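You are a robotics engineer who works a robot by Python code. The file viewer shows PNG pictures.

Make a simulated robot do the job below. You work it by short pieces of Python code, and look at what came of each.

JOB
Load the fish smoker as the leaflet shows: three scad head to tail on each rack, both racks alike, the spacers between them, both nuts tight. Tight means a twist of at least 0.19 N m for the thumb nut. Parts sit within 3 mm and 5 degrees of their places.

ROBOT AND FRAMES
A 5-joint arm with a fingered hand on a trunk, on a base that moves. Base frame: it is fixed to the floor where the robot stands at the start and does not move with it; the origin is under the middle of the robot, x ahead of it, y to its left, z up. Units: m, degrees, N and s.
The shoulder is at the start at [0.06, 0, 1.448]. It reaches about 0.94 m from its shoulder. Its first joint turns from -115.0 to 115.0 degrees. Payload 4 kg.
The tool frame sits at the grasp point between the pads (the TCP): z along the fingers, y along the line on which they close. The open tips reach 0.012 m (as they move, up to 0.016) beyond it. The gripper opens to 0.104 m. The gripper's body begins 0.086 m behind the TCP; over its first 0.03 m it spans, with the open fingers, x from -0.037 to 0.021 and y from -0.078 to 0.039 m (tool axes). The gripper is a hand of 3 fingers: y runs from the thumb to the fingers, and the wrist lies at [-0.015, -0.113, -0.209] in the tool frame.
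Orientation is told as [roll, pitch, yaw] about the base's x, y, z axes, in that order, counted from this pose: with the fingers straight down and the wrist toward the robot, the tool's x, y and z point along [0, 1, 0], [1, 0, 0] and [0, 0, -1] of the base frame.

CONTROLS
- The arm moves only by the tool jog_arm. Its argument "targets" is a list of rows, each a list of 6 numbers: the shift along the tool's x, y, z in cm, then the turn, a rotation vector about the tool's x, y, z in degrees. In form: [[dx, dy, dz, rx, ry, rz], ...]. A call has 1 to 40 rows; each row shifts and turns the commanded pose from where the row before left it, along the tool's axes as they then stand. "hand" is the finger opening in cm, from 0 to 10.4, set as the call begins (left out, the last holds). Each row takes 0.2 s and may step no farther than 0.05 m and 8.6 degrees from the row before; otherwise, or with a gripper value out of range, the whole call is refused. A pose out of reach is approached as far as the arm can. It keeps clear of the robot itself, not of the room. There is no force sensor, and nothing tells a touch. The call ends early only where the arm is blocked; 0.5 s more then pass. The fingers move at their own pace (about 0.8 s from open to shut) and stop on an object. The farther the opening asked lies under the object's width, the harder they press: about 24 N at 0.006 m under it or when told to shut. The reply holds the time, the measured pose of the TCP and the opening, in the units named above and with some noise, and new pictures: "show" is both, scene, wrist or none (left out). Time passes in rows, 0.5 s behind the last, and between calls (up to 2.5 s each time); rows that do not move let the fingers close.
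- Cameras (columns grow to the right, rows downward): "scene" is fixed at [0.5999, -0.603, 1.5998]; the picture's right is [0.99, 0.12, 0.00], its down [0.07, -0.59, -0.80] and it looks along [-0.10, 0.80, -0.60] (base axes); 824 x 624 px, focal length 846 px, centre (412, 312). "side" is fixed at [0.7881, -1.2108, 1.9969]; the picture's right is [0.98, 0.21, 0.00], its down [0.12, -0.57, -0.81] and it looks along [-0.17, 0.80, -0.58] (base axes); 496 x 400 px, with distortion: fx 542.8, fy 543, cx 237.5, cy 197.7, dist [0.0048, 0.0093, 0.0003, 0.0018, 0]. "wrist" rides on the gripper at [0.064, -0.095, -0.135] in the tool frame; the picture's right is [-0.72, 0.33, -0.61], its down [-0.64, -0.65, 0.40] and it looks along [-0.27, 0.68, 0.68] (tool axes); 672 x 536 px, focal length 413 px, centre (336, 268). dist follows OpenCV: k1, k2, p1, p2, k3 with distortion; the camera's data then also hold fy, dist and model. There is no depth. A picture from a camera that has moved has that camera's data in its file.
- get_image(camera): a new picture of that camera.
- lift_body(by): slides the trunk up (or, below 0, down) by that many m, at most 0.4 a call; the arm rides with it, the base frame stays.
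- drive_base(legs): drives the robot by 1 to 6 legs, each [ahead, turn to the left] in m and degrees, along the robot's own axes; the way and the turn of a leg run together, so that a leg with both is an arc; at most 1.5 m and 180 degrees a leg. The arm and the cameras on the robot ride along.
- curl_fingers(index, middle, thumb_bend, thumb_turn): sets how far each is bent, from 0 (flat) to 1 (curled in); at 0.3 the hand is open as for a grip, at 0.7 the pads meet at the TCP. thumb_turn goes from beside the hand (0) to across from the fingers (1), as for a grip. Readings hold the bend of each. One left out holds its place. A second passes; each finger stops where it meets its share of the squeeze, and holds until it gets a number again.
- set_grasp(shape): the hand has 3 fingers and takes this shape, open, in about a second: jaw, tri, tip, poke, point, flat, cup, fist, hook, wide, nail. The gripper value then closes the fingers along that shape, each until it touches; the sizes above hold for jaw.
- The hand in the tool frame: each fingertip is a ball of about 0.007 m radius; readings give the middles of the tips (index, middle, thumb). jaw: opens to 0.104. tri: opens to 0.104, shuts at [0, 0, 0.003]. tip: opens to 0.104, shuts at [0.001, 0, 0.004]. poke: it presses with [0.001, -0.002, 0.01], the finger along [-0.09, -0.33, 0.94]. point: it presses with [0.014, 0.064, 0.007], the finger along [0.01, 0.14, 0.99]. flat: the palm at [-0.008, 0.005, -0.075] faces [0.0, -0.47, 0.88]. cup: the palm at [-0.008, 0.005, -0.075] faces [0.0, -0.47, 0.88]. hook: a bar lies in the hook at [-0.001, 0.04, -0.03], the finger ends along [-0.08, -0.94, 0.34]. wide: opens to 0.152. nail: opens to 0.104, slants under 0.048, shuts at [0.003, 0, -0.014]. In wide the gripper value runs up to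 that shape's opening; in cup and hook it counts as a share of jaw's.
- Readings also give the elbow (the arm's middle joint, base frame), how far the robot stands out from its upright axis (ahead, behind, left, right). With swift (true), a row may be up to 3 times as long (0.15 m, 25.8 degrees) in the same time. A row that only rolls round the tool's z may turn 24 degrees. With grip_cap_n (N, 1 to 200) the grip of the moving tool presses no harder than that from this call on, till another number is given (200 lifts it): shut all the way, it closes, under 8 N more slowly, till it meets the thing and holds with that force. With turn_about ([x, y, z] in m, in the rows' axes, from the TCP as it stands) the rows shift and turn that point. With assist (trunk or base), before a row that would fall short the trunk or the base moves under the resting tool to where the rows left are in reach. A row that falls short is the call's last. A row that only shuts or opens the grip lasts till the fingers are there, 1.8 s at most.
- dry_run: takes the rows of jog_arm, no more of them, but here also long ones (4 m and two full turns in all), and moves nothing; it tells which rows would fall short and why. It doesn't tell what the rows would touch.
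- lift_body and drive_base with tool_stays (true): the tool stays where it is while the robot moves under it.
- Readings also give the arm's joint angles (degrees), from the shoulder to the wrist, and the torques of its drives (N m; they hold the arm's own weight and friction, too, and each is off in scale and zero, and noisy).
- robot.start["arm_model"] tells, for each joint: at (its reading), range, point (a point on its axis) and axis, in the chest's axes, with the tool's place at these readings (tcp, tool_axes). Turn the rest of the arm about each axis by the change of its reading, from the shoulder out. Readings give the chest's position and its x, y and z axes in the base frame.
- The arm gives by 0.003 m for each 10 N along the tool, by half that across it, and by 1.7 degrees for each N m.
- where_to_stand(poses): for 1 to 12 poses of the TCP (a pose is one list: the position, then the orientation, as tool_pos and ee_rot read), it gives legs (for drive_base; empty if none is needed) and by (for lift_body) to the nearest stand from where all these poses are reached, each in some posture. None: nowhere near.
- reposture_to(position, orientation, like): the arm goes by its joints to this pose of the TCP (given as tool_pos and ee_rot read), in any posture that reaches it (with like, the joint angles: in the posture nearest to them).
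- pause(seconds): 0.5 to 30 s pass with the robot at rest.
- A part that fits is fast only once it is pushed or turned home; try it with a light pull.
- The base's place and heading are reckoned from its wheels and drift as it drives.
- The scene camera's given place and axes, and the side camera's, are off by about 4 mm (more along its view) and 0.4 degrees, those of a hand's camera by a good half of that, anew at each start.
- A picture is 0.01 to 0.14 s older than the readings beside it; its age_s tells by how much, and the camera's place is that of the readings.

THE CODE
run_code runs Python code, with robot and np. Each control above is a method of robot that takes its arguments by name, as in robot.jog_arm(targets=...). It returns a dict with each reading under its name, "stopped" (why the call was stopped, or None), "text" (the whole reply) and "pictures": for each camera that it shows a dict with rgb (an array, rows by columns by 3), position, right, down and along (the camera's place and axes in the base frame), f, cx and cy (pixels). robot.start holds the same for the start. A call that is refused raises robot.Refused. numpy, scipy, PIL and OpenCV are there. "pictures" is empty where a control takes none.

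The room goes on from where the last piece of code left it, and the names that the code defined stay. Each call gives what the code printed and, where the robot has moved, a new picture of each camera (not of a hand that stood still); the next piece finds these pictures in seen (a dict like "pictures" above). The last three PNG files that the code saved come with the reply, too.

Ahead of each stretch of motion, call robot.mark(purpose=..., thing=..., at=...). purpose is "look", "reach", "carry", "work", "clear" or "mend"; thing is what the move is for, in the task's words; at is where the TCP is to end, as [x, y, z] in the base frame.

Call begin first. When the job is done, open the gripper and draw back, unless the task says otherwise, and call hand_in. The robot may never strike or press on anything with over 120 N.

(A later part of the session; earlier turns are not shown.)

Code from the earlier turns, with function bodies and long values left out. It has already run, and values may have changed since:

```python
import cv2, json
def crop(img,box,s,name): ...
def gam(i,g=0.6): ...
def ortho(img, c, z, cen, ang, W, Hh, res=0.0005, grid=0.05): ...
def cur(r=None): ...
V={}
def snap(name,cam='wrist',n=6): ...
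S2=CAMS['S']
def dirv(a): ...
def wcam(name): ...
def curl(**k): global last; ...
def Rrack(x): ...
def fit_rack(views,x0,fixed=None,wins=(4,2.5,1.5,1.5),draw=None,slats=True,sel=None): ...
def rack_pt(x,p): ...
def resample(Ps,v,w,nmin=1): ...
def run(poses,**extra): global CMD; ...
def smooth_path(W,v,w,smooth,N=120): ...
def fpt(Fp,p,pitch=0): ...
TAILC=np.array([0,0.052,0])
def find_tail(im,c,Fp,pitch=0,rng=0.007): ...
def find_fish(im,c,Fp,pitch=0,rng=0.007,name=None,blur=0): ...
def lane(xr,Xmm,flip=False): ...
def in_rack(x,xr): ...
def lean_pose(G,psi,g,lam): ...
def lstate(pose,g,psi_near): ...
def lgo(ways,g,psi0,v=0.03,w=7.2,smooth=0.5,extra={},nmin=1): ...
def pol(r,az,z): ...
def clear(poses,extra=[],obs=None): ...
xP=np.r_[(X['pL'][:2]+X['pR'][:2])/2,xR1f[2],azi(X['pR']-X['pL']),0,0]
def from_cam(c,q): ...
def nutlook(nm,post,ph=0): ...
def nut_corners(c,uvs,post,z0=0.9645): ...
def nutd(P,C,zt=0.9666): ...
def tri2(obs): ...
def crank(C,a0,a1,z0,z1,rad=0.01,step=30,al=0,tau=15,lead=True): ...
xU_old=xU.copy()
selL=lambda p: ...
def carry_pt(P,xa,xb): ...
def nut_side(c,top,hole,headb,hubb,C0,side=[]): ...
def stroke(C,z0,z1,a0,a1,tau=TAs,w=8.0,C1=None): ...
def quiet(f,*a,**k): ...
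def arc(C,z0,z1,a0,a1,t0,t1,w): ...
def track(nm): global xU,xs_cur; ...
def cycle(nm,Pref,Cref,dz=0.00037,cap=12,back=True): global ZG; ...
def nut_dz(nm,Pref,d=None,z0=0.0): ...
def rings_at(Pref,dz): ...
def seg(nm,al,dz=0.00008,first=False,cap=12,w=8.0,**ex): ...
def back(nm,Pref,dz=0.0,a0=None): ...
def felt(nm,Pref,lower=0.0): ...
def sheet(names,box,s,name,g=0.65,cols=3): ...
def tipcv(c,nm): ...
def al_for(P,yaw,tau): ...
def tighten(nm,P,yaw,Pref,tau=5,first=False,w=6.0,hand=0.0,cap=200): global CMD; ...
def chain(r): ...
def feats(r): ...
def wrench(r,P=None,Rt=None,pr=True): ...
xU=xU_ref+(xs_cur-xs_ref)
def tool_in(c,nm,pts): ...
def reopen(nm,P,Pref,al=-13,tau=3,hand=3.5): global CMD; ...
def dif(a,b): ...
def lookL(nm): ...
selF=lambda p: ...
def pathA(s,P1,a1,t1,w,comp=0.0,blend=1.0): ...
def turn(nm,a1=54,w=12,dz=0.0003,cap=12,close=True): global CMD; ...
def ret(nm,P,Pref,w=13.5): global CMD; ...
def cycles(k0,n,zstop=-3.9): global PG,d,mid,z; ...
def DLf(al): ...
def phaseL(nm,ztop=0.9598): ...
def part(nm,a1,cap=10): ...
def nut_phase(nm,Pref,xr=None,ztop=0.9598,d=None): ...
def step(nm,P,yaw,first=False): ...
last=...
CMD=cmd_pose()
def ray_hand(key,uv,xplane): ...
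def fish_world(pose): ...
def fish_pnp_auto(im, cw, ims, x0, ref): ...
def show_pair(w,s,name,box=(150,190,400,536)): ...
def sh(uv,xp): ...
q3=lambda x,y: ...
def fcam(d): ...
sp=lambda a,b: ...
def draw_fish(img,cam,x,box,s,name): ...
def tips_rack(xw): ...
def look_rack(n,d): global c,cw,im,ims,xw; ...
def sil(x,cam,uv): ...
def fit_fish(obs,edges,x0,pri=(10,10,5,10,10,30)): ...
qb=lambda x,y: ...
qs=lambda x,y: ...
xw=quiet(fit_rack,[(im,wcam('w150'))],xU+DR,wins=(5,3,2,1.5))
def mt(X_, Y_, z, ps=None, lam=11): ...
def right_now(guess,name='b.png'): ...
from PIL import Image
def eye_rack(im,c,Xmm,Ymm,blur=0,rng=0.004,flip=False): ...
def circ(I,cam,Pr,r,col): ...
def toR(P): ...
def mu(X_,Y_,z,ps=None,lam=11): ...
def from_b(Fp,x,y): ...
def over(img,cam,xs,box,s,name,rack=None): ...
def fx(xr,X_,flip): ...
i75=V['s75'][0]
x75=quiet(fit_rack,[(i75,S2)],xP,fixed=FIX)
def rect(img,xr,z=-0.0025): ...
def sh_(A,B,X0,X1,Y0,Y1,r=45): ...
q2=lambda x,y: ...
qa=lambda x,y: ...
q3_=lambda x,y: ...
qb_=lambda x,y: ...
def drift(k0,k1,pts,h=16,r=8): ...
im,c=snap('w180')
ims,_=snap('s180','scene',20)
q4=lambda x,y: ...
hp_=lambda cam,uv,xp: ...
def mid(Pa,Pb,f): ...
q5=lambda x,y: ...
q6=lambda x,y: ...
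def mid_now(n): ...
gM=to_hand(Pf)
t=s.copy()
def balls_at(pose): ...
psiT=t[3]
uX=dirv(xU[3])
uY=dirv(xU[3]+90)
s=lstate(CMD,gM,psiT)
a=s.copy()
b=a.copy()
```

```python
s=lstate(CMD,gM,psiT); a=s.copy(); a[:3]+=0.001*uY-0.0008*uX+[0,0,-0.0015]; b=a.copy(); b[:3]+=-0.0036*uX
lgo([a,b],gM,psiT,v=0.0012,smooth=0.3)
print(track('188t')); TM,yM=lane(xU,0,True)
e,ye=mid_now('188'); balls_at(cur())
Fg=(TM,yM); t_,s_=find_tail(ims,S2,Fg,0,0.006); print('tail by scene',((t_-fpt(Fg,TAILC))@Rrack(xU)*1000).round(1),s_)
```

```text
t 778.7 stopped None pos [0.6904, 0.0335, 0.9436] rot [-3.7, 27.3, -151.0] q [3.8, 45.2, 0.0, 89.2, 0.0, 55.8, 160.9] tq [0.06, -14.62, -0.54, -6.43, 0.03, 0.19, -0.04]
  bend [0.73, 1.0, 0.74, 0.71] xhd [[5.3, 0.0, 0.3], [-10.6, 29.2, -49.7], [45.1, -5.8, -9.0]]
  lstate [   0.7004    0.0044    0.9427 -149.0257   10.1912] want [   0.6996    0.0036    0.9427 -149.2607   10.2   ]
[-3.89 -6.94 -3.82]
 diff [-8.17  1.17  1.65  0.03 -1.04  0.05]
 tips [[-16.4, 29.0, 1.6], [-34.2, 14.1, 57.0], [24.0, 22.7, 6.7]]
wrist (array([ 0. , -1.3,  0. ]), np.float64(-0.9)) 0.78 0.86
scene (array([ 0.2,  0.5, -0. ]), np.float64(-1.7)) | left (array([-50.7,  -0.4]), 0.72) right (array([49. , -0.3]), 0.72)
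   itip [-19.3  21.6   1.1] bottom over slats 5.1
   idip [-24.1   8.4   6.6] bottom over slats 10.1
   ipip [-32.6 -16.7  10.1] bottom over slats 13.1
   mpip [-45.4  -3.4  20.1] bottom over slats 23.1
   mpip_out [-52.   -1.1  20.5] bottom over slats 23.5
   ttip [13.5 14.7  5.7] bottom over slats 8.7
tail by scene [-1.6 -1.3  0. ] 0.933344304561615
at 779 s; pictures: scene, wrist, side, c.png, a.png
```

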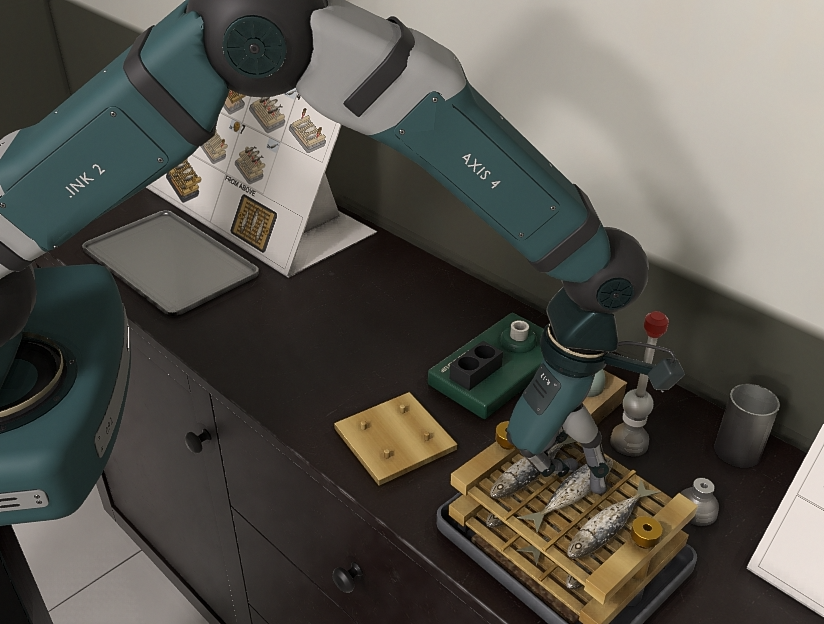

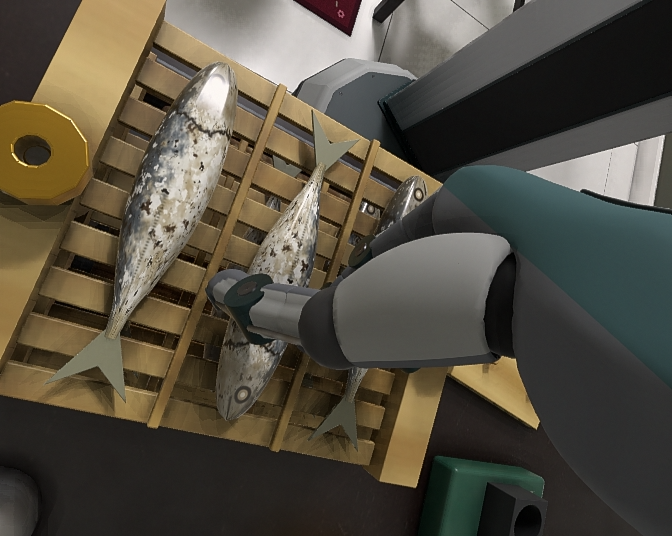

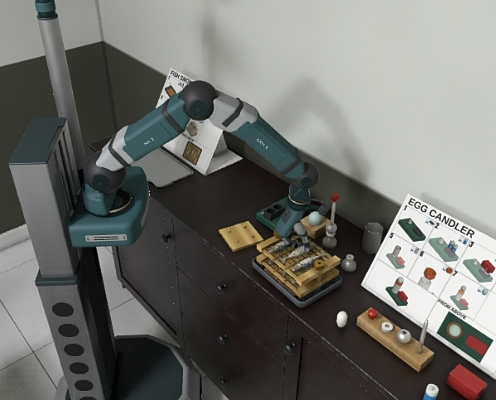

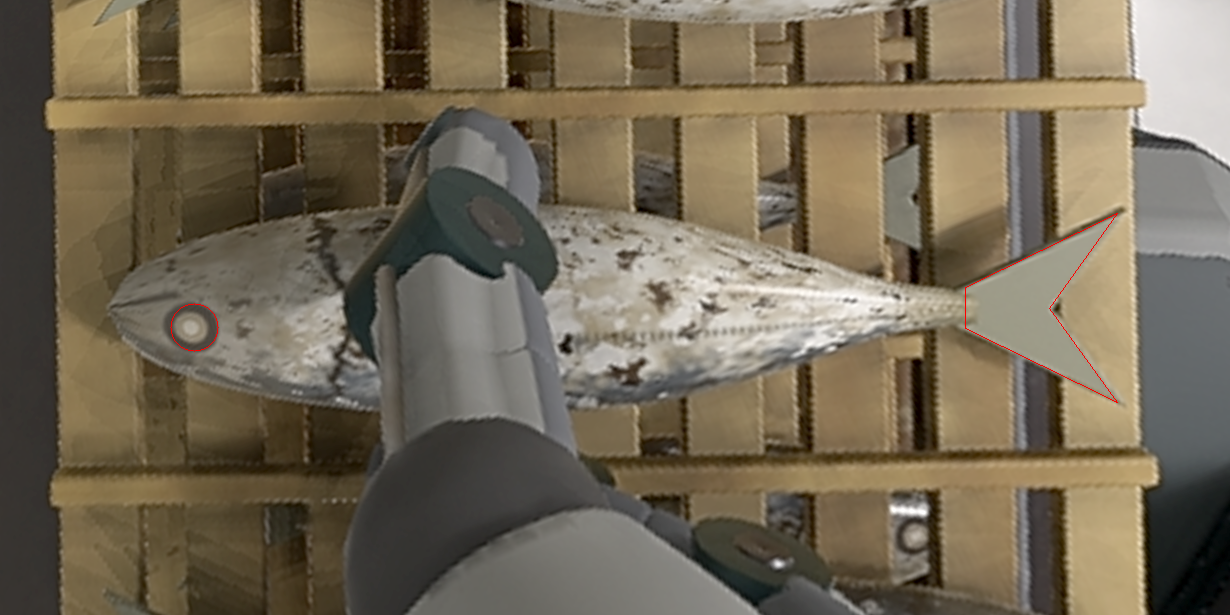

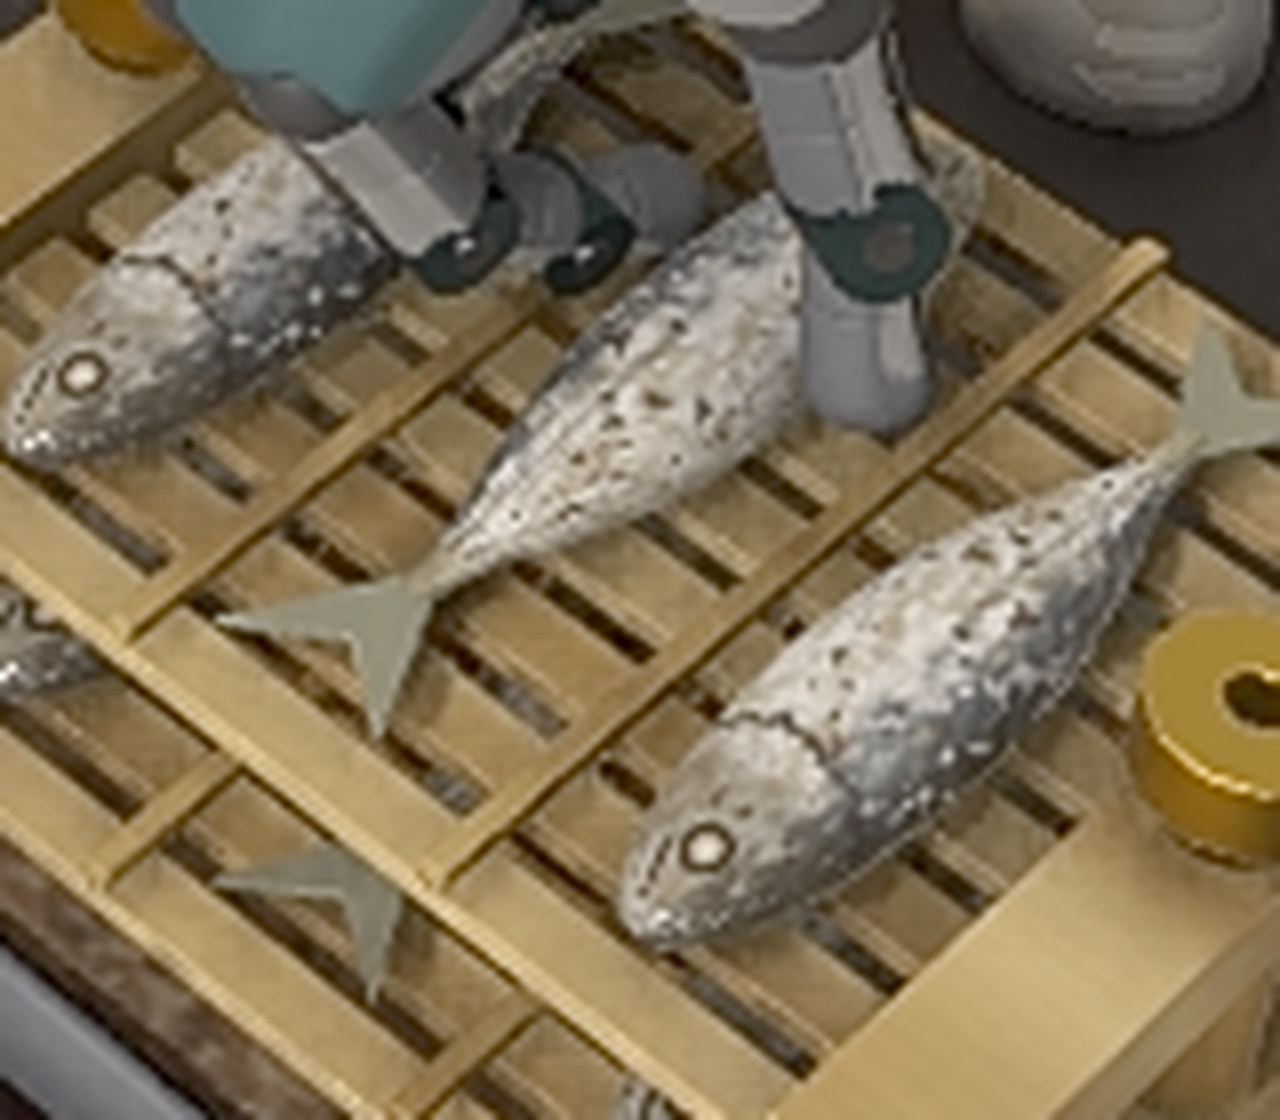

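```python
Pend=pol(0.42,36,1.11)
robot.mark(purpose='clear',thing='scad 6 and the loaded smoker',at=[float(v) for v in Pend])
s=lstate(CMD,(0,0,0),psiT); a=s.copy(); a[:3]+=0.0012*uX+[0,0,0.005]; b=s.copy(); b[:3]+=0.0012*uX+[0,0,0.02]; c_=s.copy(); c_[:3]+=[-0.008,0.002,0.055]; c_[3]+=2; d=s.copy(); d[:3]+=[-0.025,0.012,0.095]; d[3]+=9; d[4]=8
run([lean_pose(q[:3],q[3],(0,0,0),q[4]) for q in (a,b,c_,d)])
D=smooth_path([d,pol(0.46,22,1.09)+[d[3]+25,4],Pend+[d[3]+50,0]],0.035,7.2,0.8,N=200); poses=resample([lean_pose(q[:3],q[3],(0,0,0),q[4]) for q in D],0.035,7.2,1); print(len(poses),clear(poses))
run(poses,hand=10.4)
print(last['width'],last['shape'])
print(track('190t')); ims,_=snap('s190','scene',30)
for X_,fl in ((-50,0),(0,1),(50,0)):
    P,y=lane(xU,X_,fl); Fz=find_fish(ims,S2,(P,y),blur=2,rng=0.004); print(in_rack(np.r_[Fz[0],Fz[1],0,0],xU)[:2])
crop(gam(ims,.7),(430,395,710,624),5,'a.png'); crop(gam(ims,.8),(135,15,365,285),5,'b.png')
```

```text
t 780.1 stopped None pos [0.6636, 0.0454, 1.0396] rot [-4.1, 29.9, -142.6] q [2.6, 31.3, 0.0, 95.5, 0.0, 61.1, 153.4] tq [0.59, -12.73, -0.77, -7.88, 0.03, 0.22, -0.06]
  bend [0.73, 1.0, 0.74, 0.71] xhd [[5.3, 0.0, 0.3], [-10.6, 29.2, -49.7], [44.1, -4.5, -8.4]]
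8 {'leaf': (np.float64(406.5), 7), 'rod': (np.float64(139.0), 1), 'posts': (np.float64(80.9), 0)}
t 782.2 stopped None pos [0.5002, 0.1707, 1.1097] rot [0.1, 37.1, -90.2] q [-17.3, 7.0, 0.0, 118.7, 0.0, 54.1, 123.3] tq [0.76, -7.58, -0.64, -8.25, 0.06, 0.06, -0.06]
  bend [0.31, 0.3, 0.34, 0.97] xhd [[8.1, 42.5, 37.4], [-8.6, 45.2, 38.6], [0.2, -47.8, -33.5]]
0.0979 tri
[-3.91 -7.   -3.81]
fish [0.6566 0.0268 0.9375] 49.04 scores 0.71 0.9 len 105.8 of 105.9
(array([-49.9,  -0.4,   0. ]), np.float64(-0.8))
fish [ 0.6938 -0.0055  0.9375] -131.07 scores 0.75 0.94 len 106.4 of 105.9
(array([-0.7, -1. ,  0. ]), np.float64(-0.9))
fish [ 0.7326 -0.0373  0.9375] 49.24 scores 0.73 0.9 len 105.8 of 105.9
(array([49.5, -0.4,  0. ]), np.float64(-0.6))
at 798 s; pictures: scene, wrist, side, a.png, b.png
```

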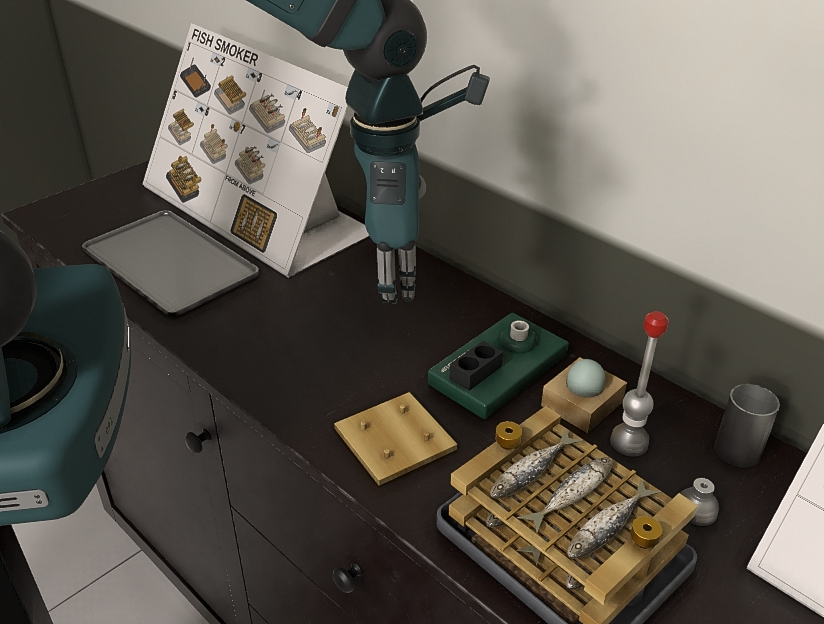

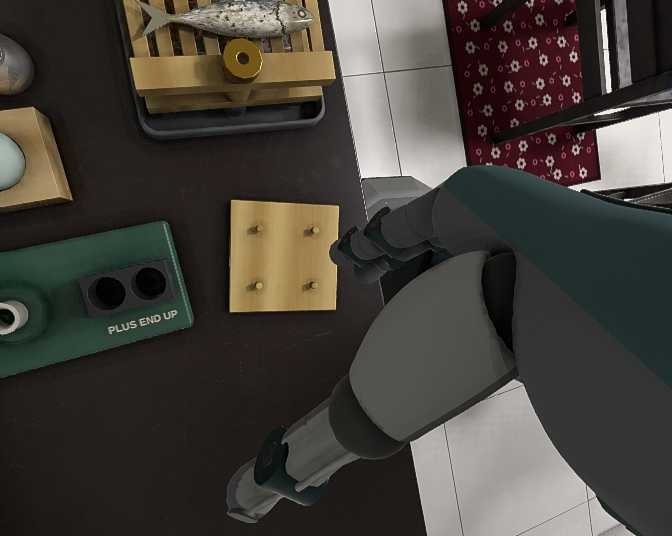

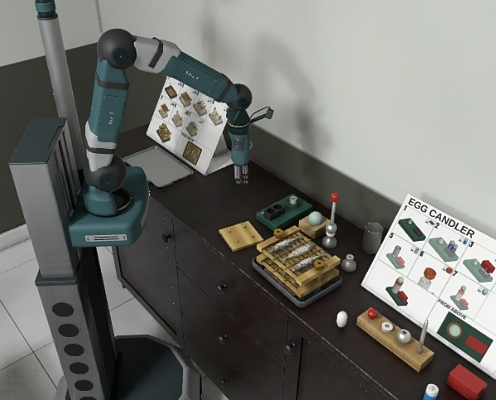

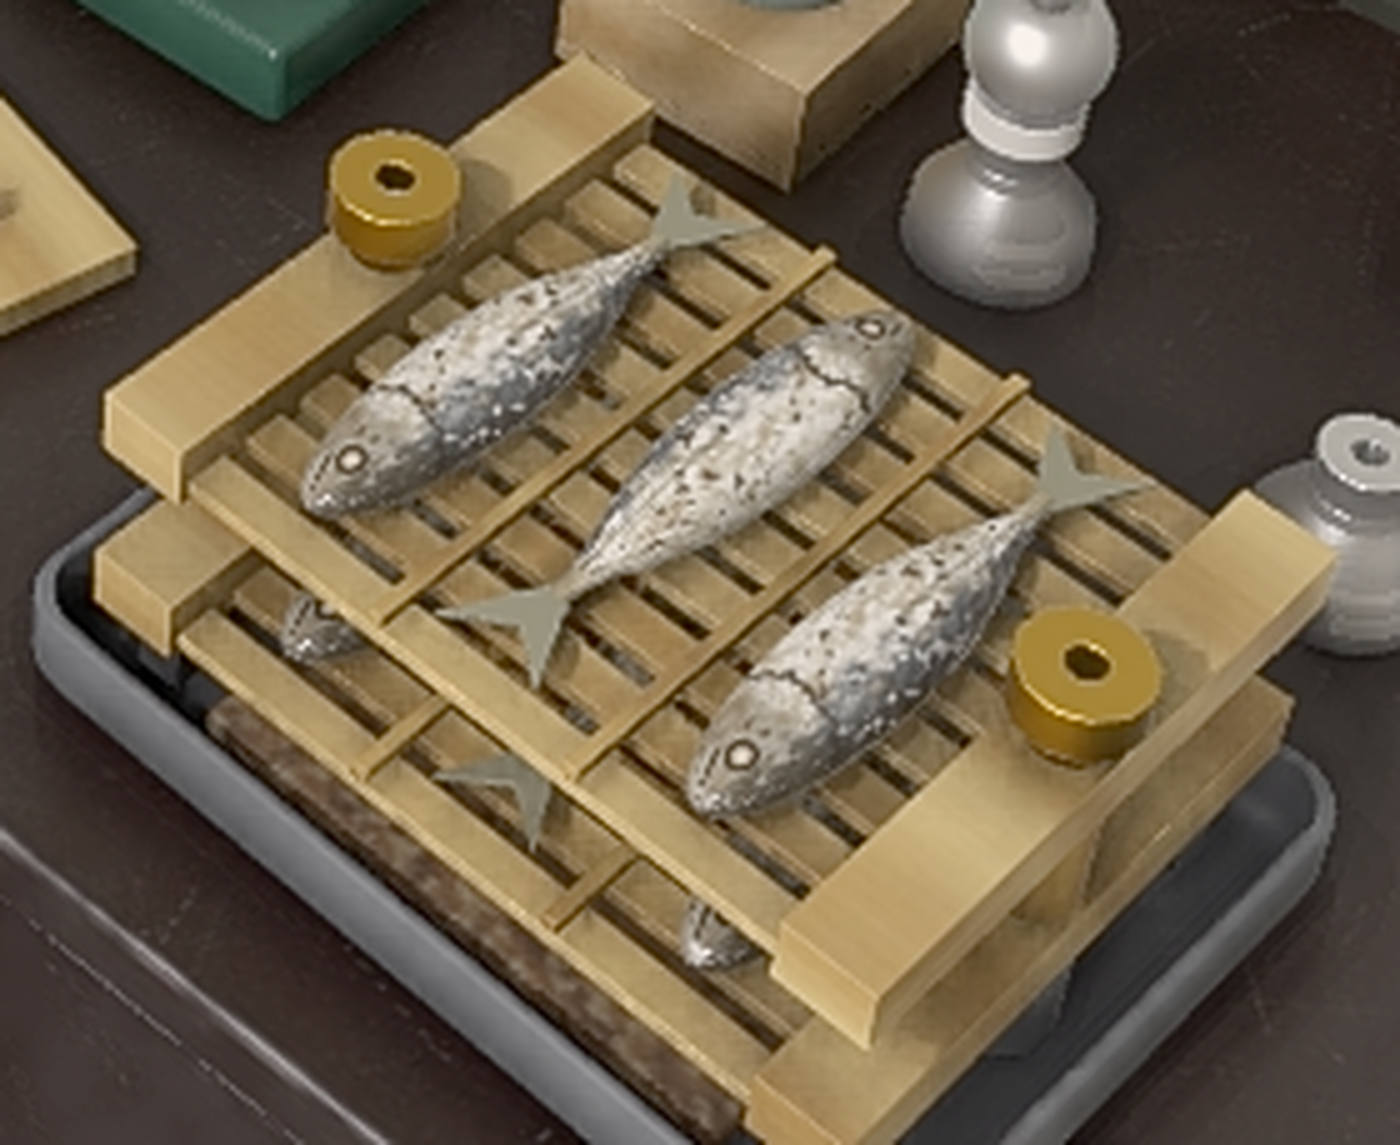

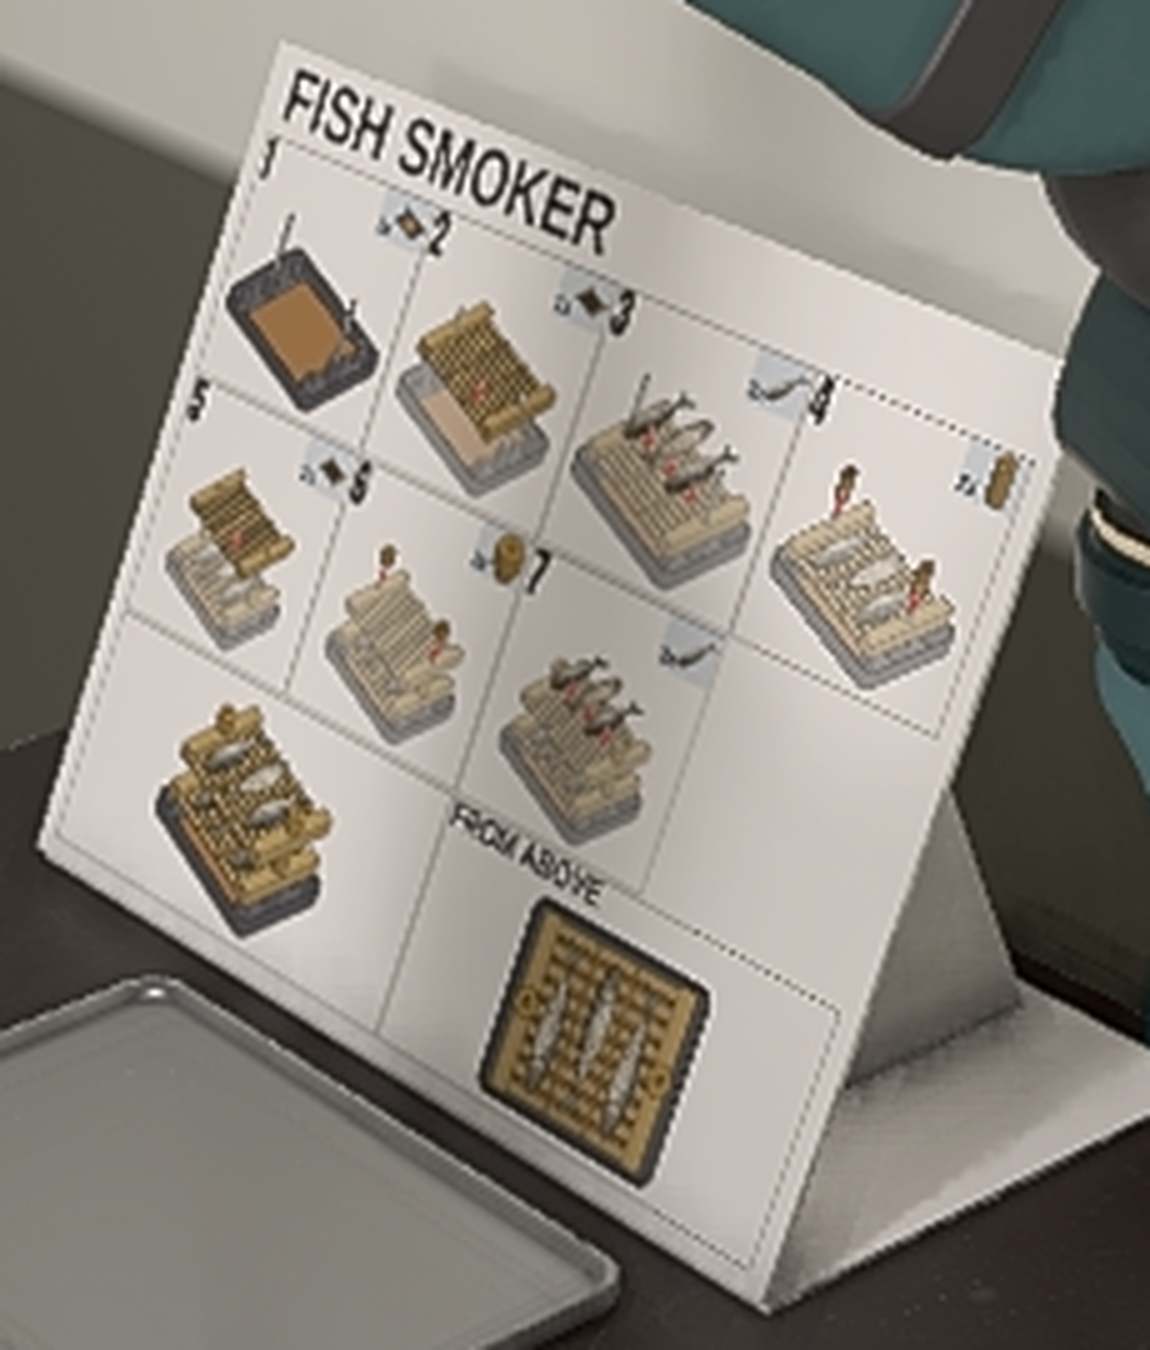

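```python
xLo2=xP.copy(); xLo2[:3]=carry_pt(xP[:3],xU_old,xU); xLo2[3]=xP[3]+xU[3]-xU_old[3]
B=rect(V['s190'][0],xLo2); A=rect(i75,x75)
print('div',sh_(A,B,-32,-15,-83,-62),sh_(A,B,19,36,-83,-62),'| L nose',sh_(A,B,-59,-47,-66,-55),'tail',sh_(A,B,-13,15,-68,-55),'R nose',sh_(A,B,47,59,-66,-55))
snap('w190')
def nut_top(k,X_,d):
    im_=V[k][0]; x0=xU.copy(); x0[:2]+=d
    try: xr=quiet(fit_rack,[(im_,wcam(k))],x0,wins=(7,5,3,2,1.5))
    except Exception as e: xr=x0
    oo,g_=ortho(im_,wcam(k),rack_pt(xr,(X_,0,20))[2],rack_pt(xr,(X_,0,20))[:2],xr[3],0.044,0.044,res=0.00011); oo=gam(oo,.7).copy(); cv2.putText(oo,k,(5,25),0,0.8,(255,0,0),2); return oo
row1=[nut_top(k,87.5,d) for k,d in (('wt20',(0.003,0.008)),('w148',(-0.004,-0.002)),('w154',(-0.004,-0.001)),('w188',(-0.007,0.001)))]
row2=[nut_top(k,-87.5,d) for k,d in (('wL29',(0.002,-0.002)),('w120',(0.002,-0.003)),('w123',(0.002,-0.003)),('w190',(-0.003,0.0)))]
Image.fromarray(np.vstack([np.hstack(row1),np.hstack(row2)])).save('a.png')
s0=robot.start['pictures']; imd,_=snap('d190','side',12)
Image.fromarray(np.hstack([s0['scene']['rgb'],np.uint8(V['s190'][0])])).save('b.png')
Image.fromarray(np.hstack([s0['side']['rgb'][120:400,100:496],np.uint8(imd)[120:400,100:496]])).resize((1584,560),Image.LANCZOS).save('c.png')
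```

```text
div [ 2.   -1.29  0.95] [ 2.08 -0.78  0.93] | L nose [ 2.48 -1.67  0.8 ] tail [ 2.4  -1.12  0.88] R nose [1.61 0.05 0.93]
at 808 s; pictures: a.png, b.png, c.png
```

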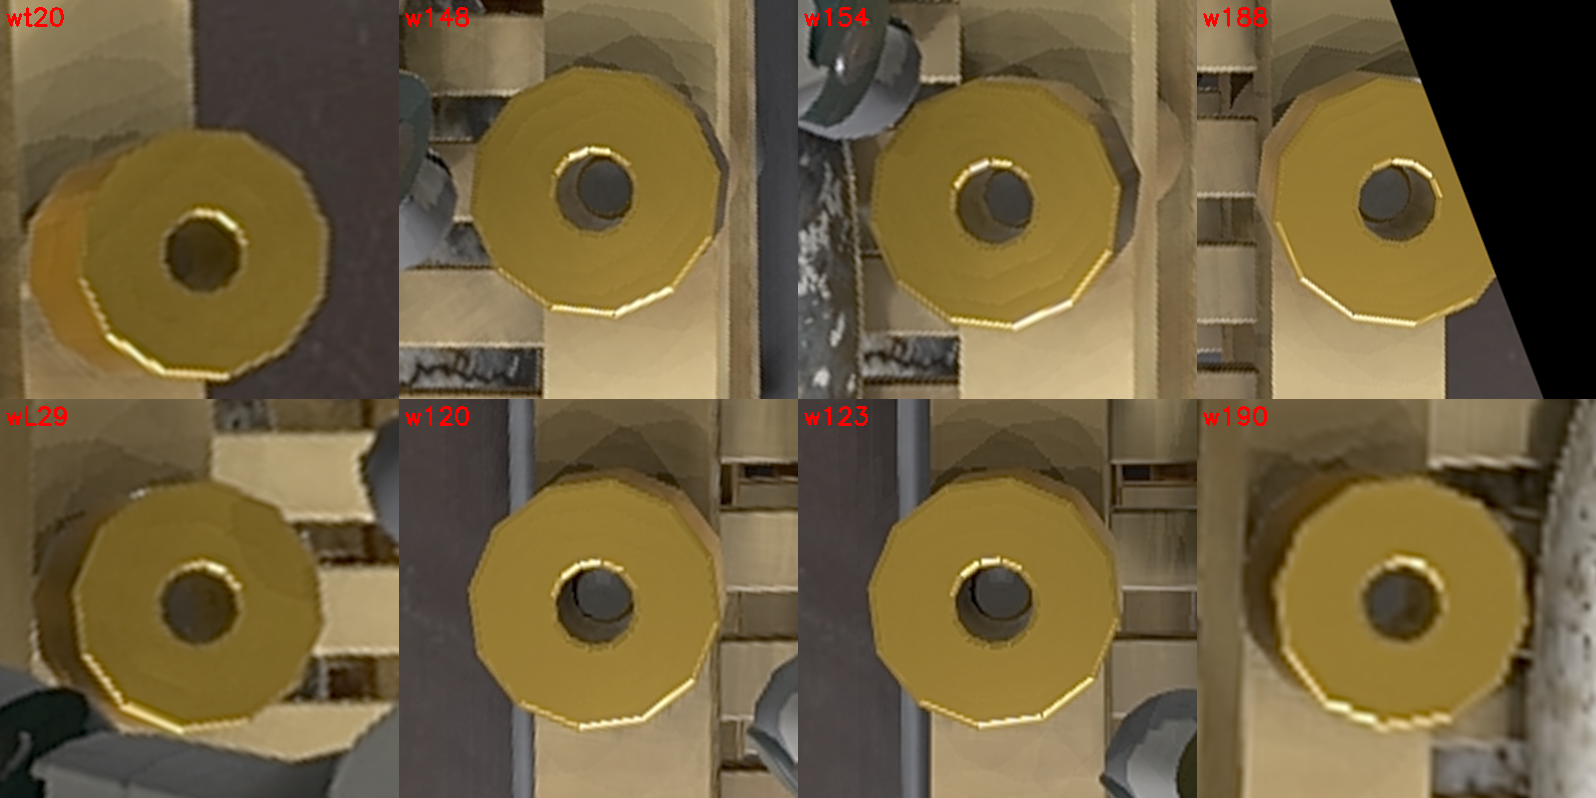

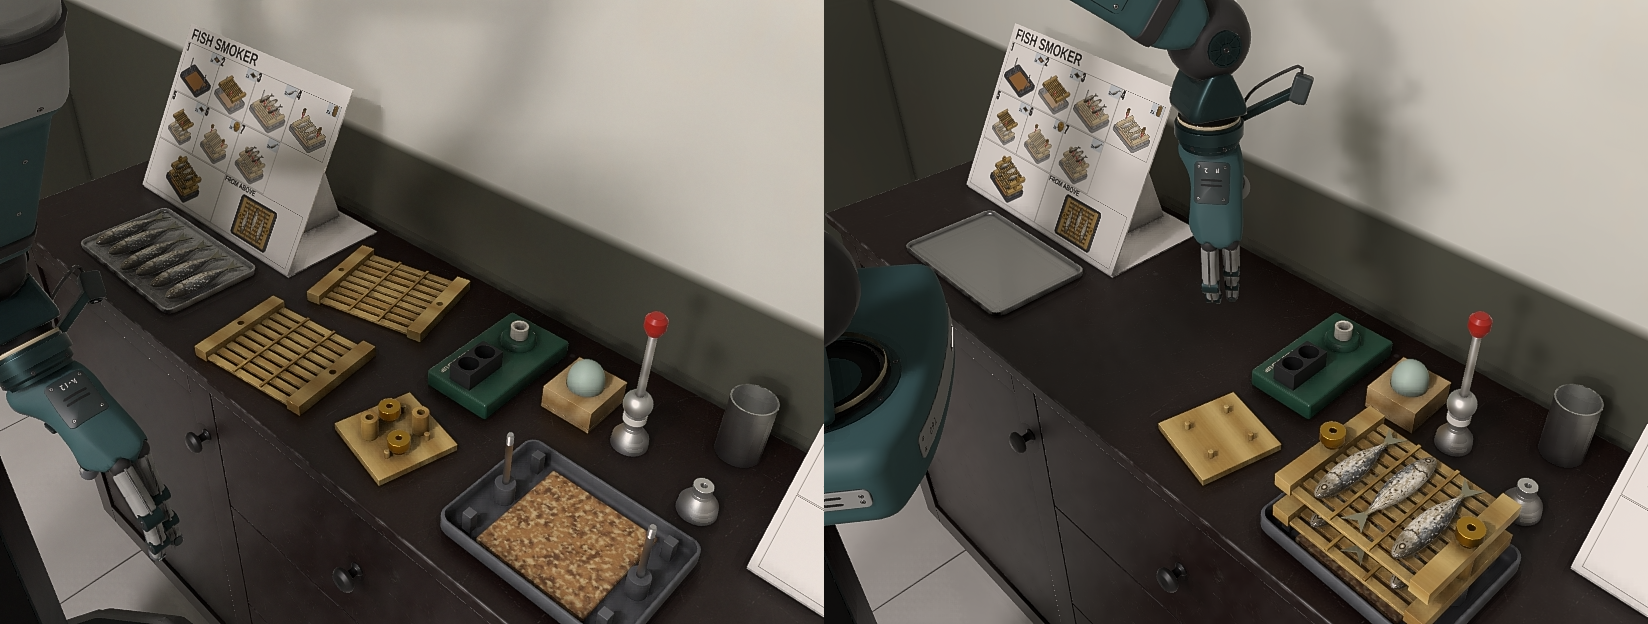

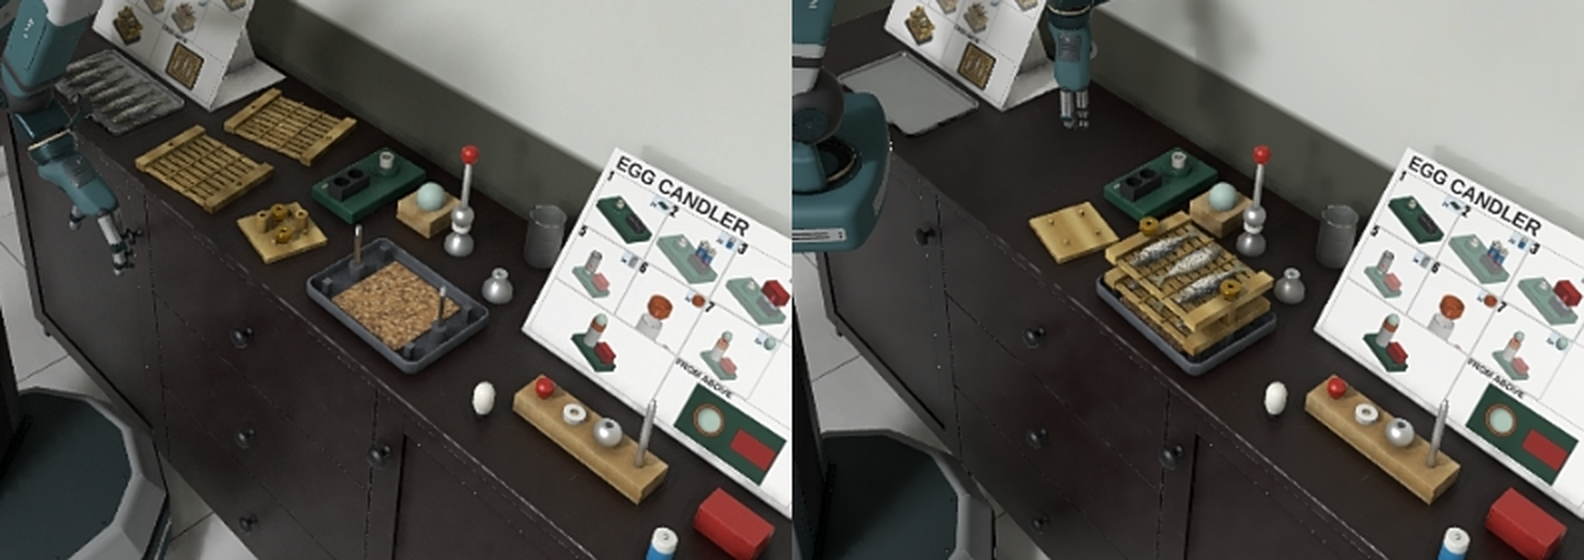

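Request:
hand_in()

```text
Handed in.
```

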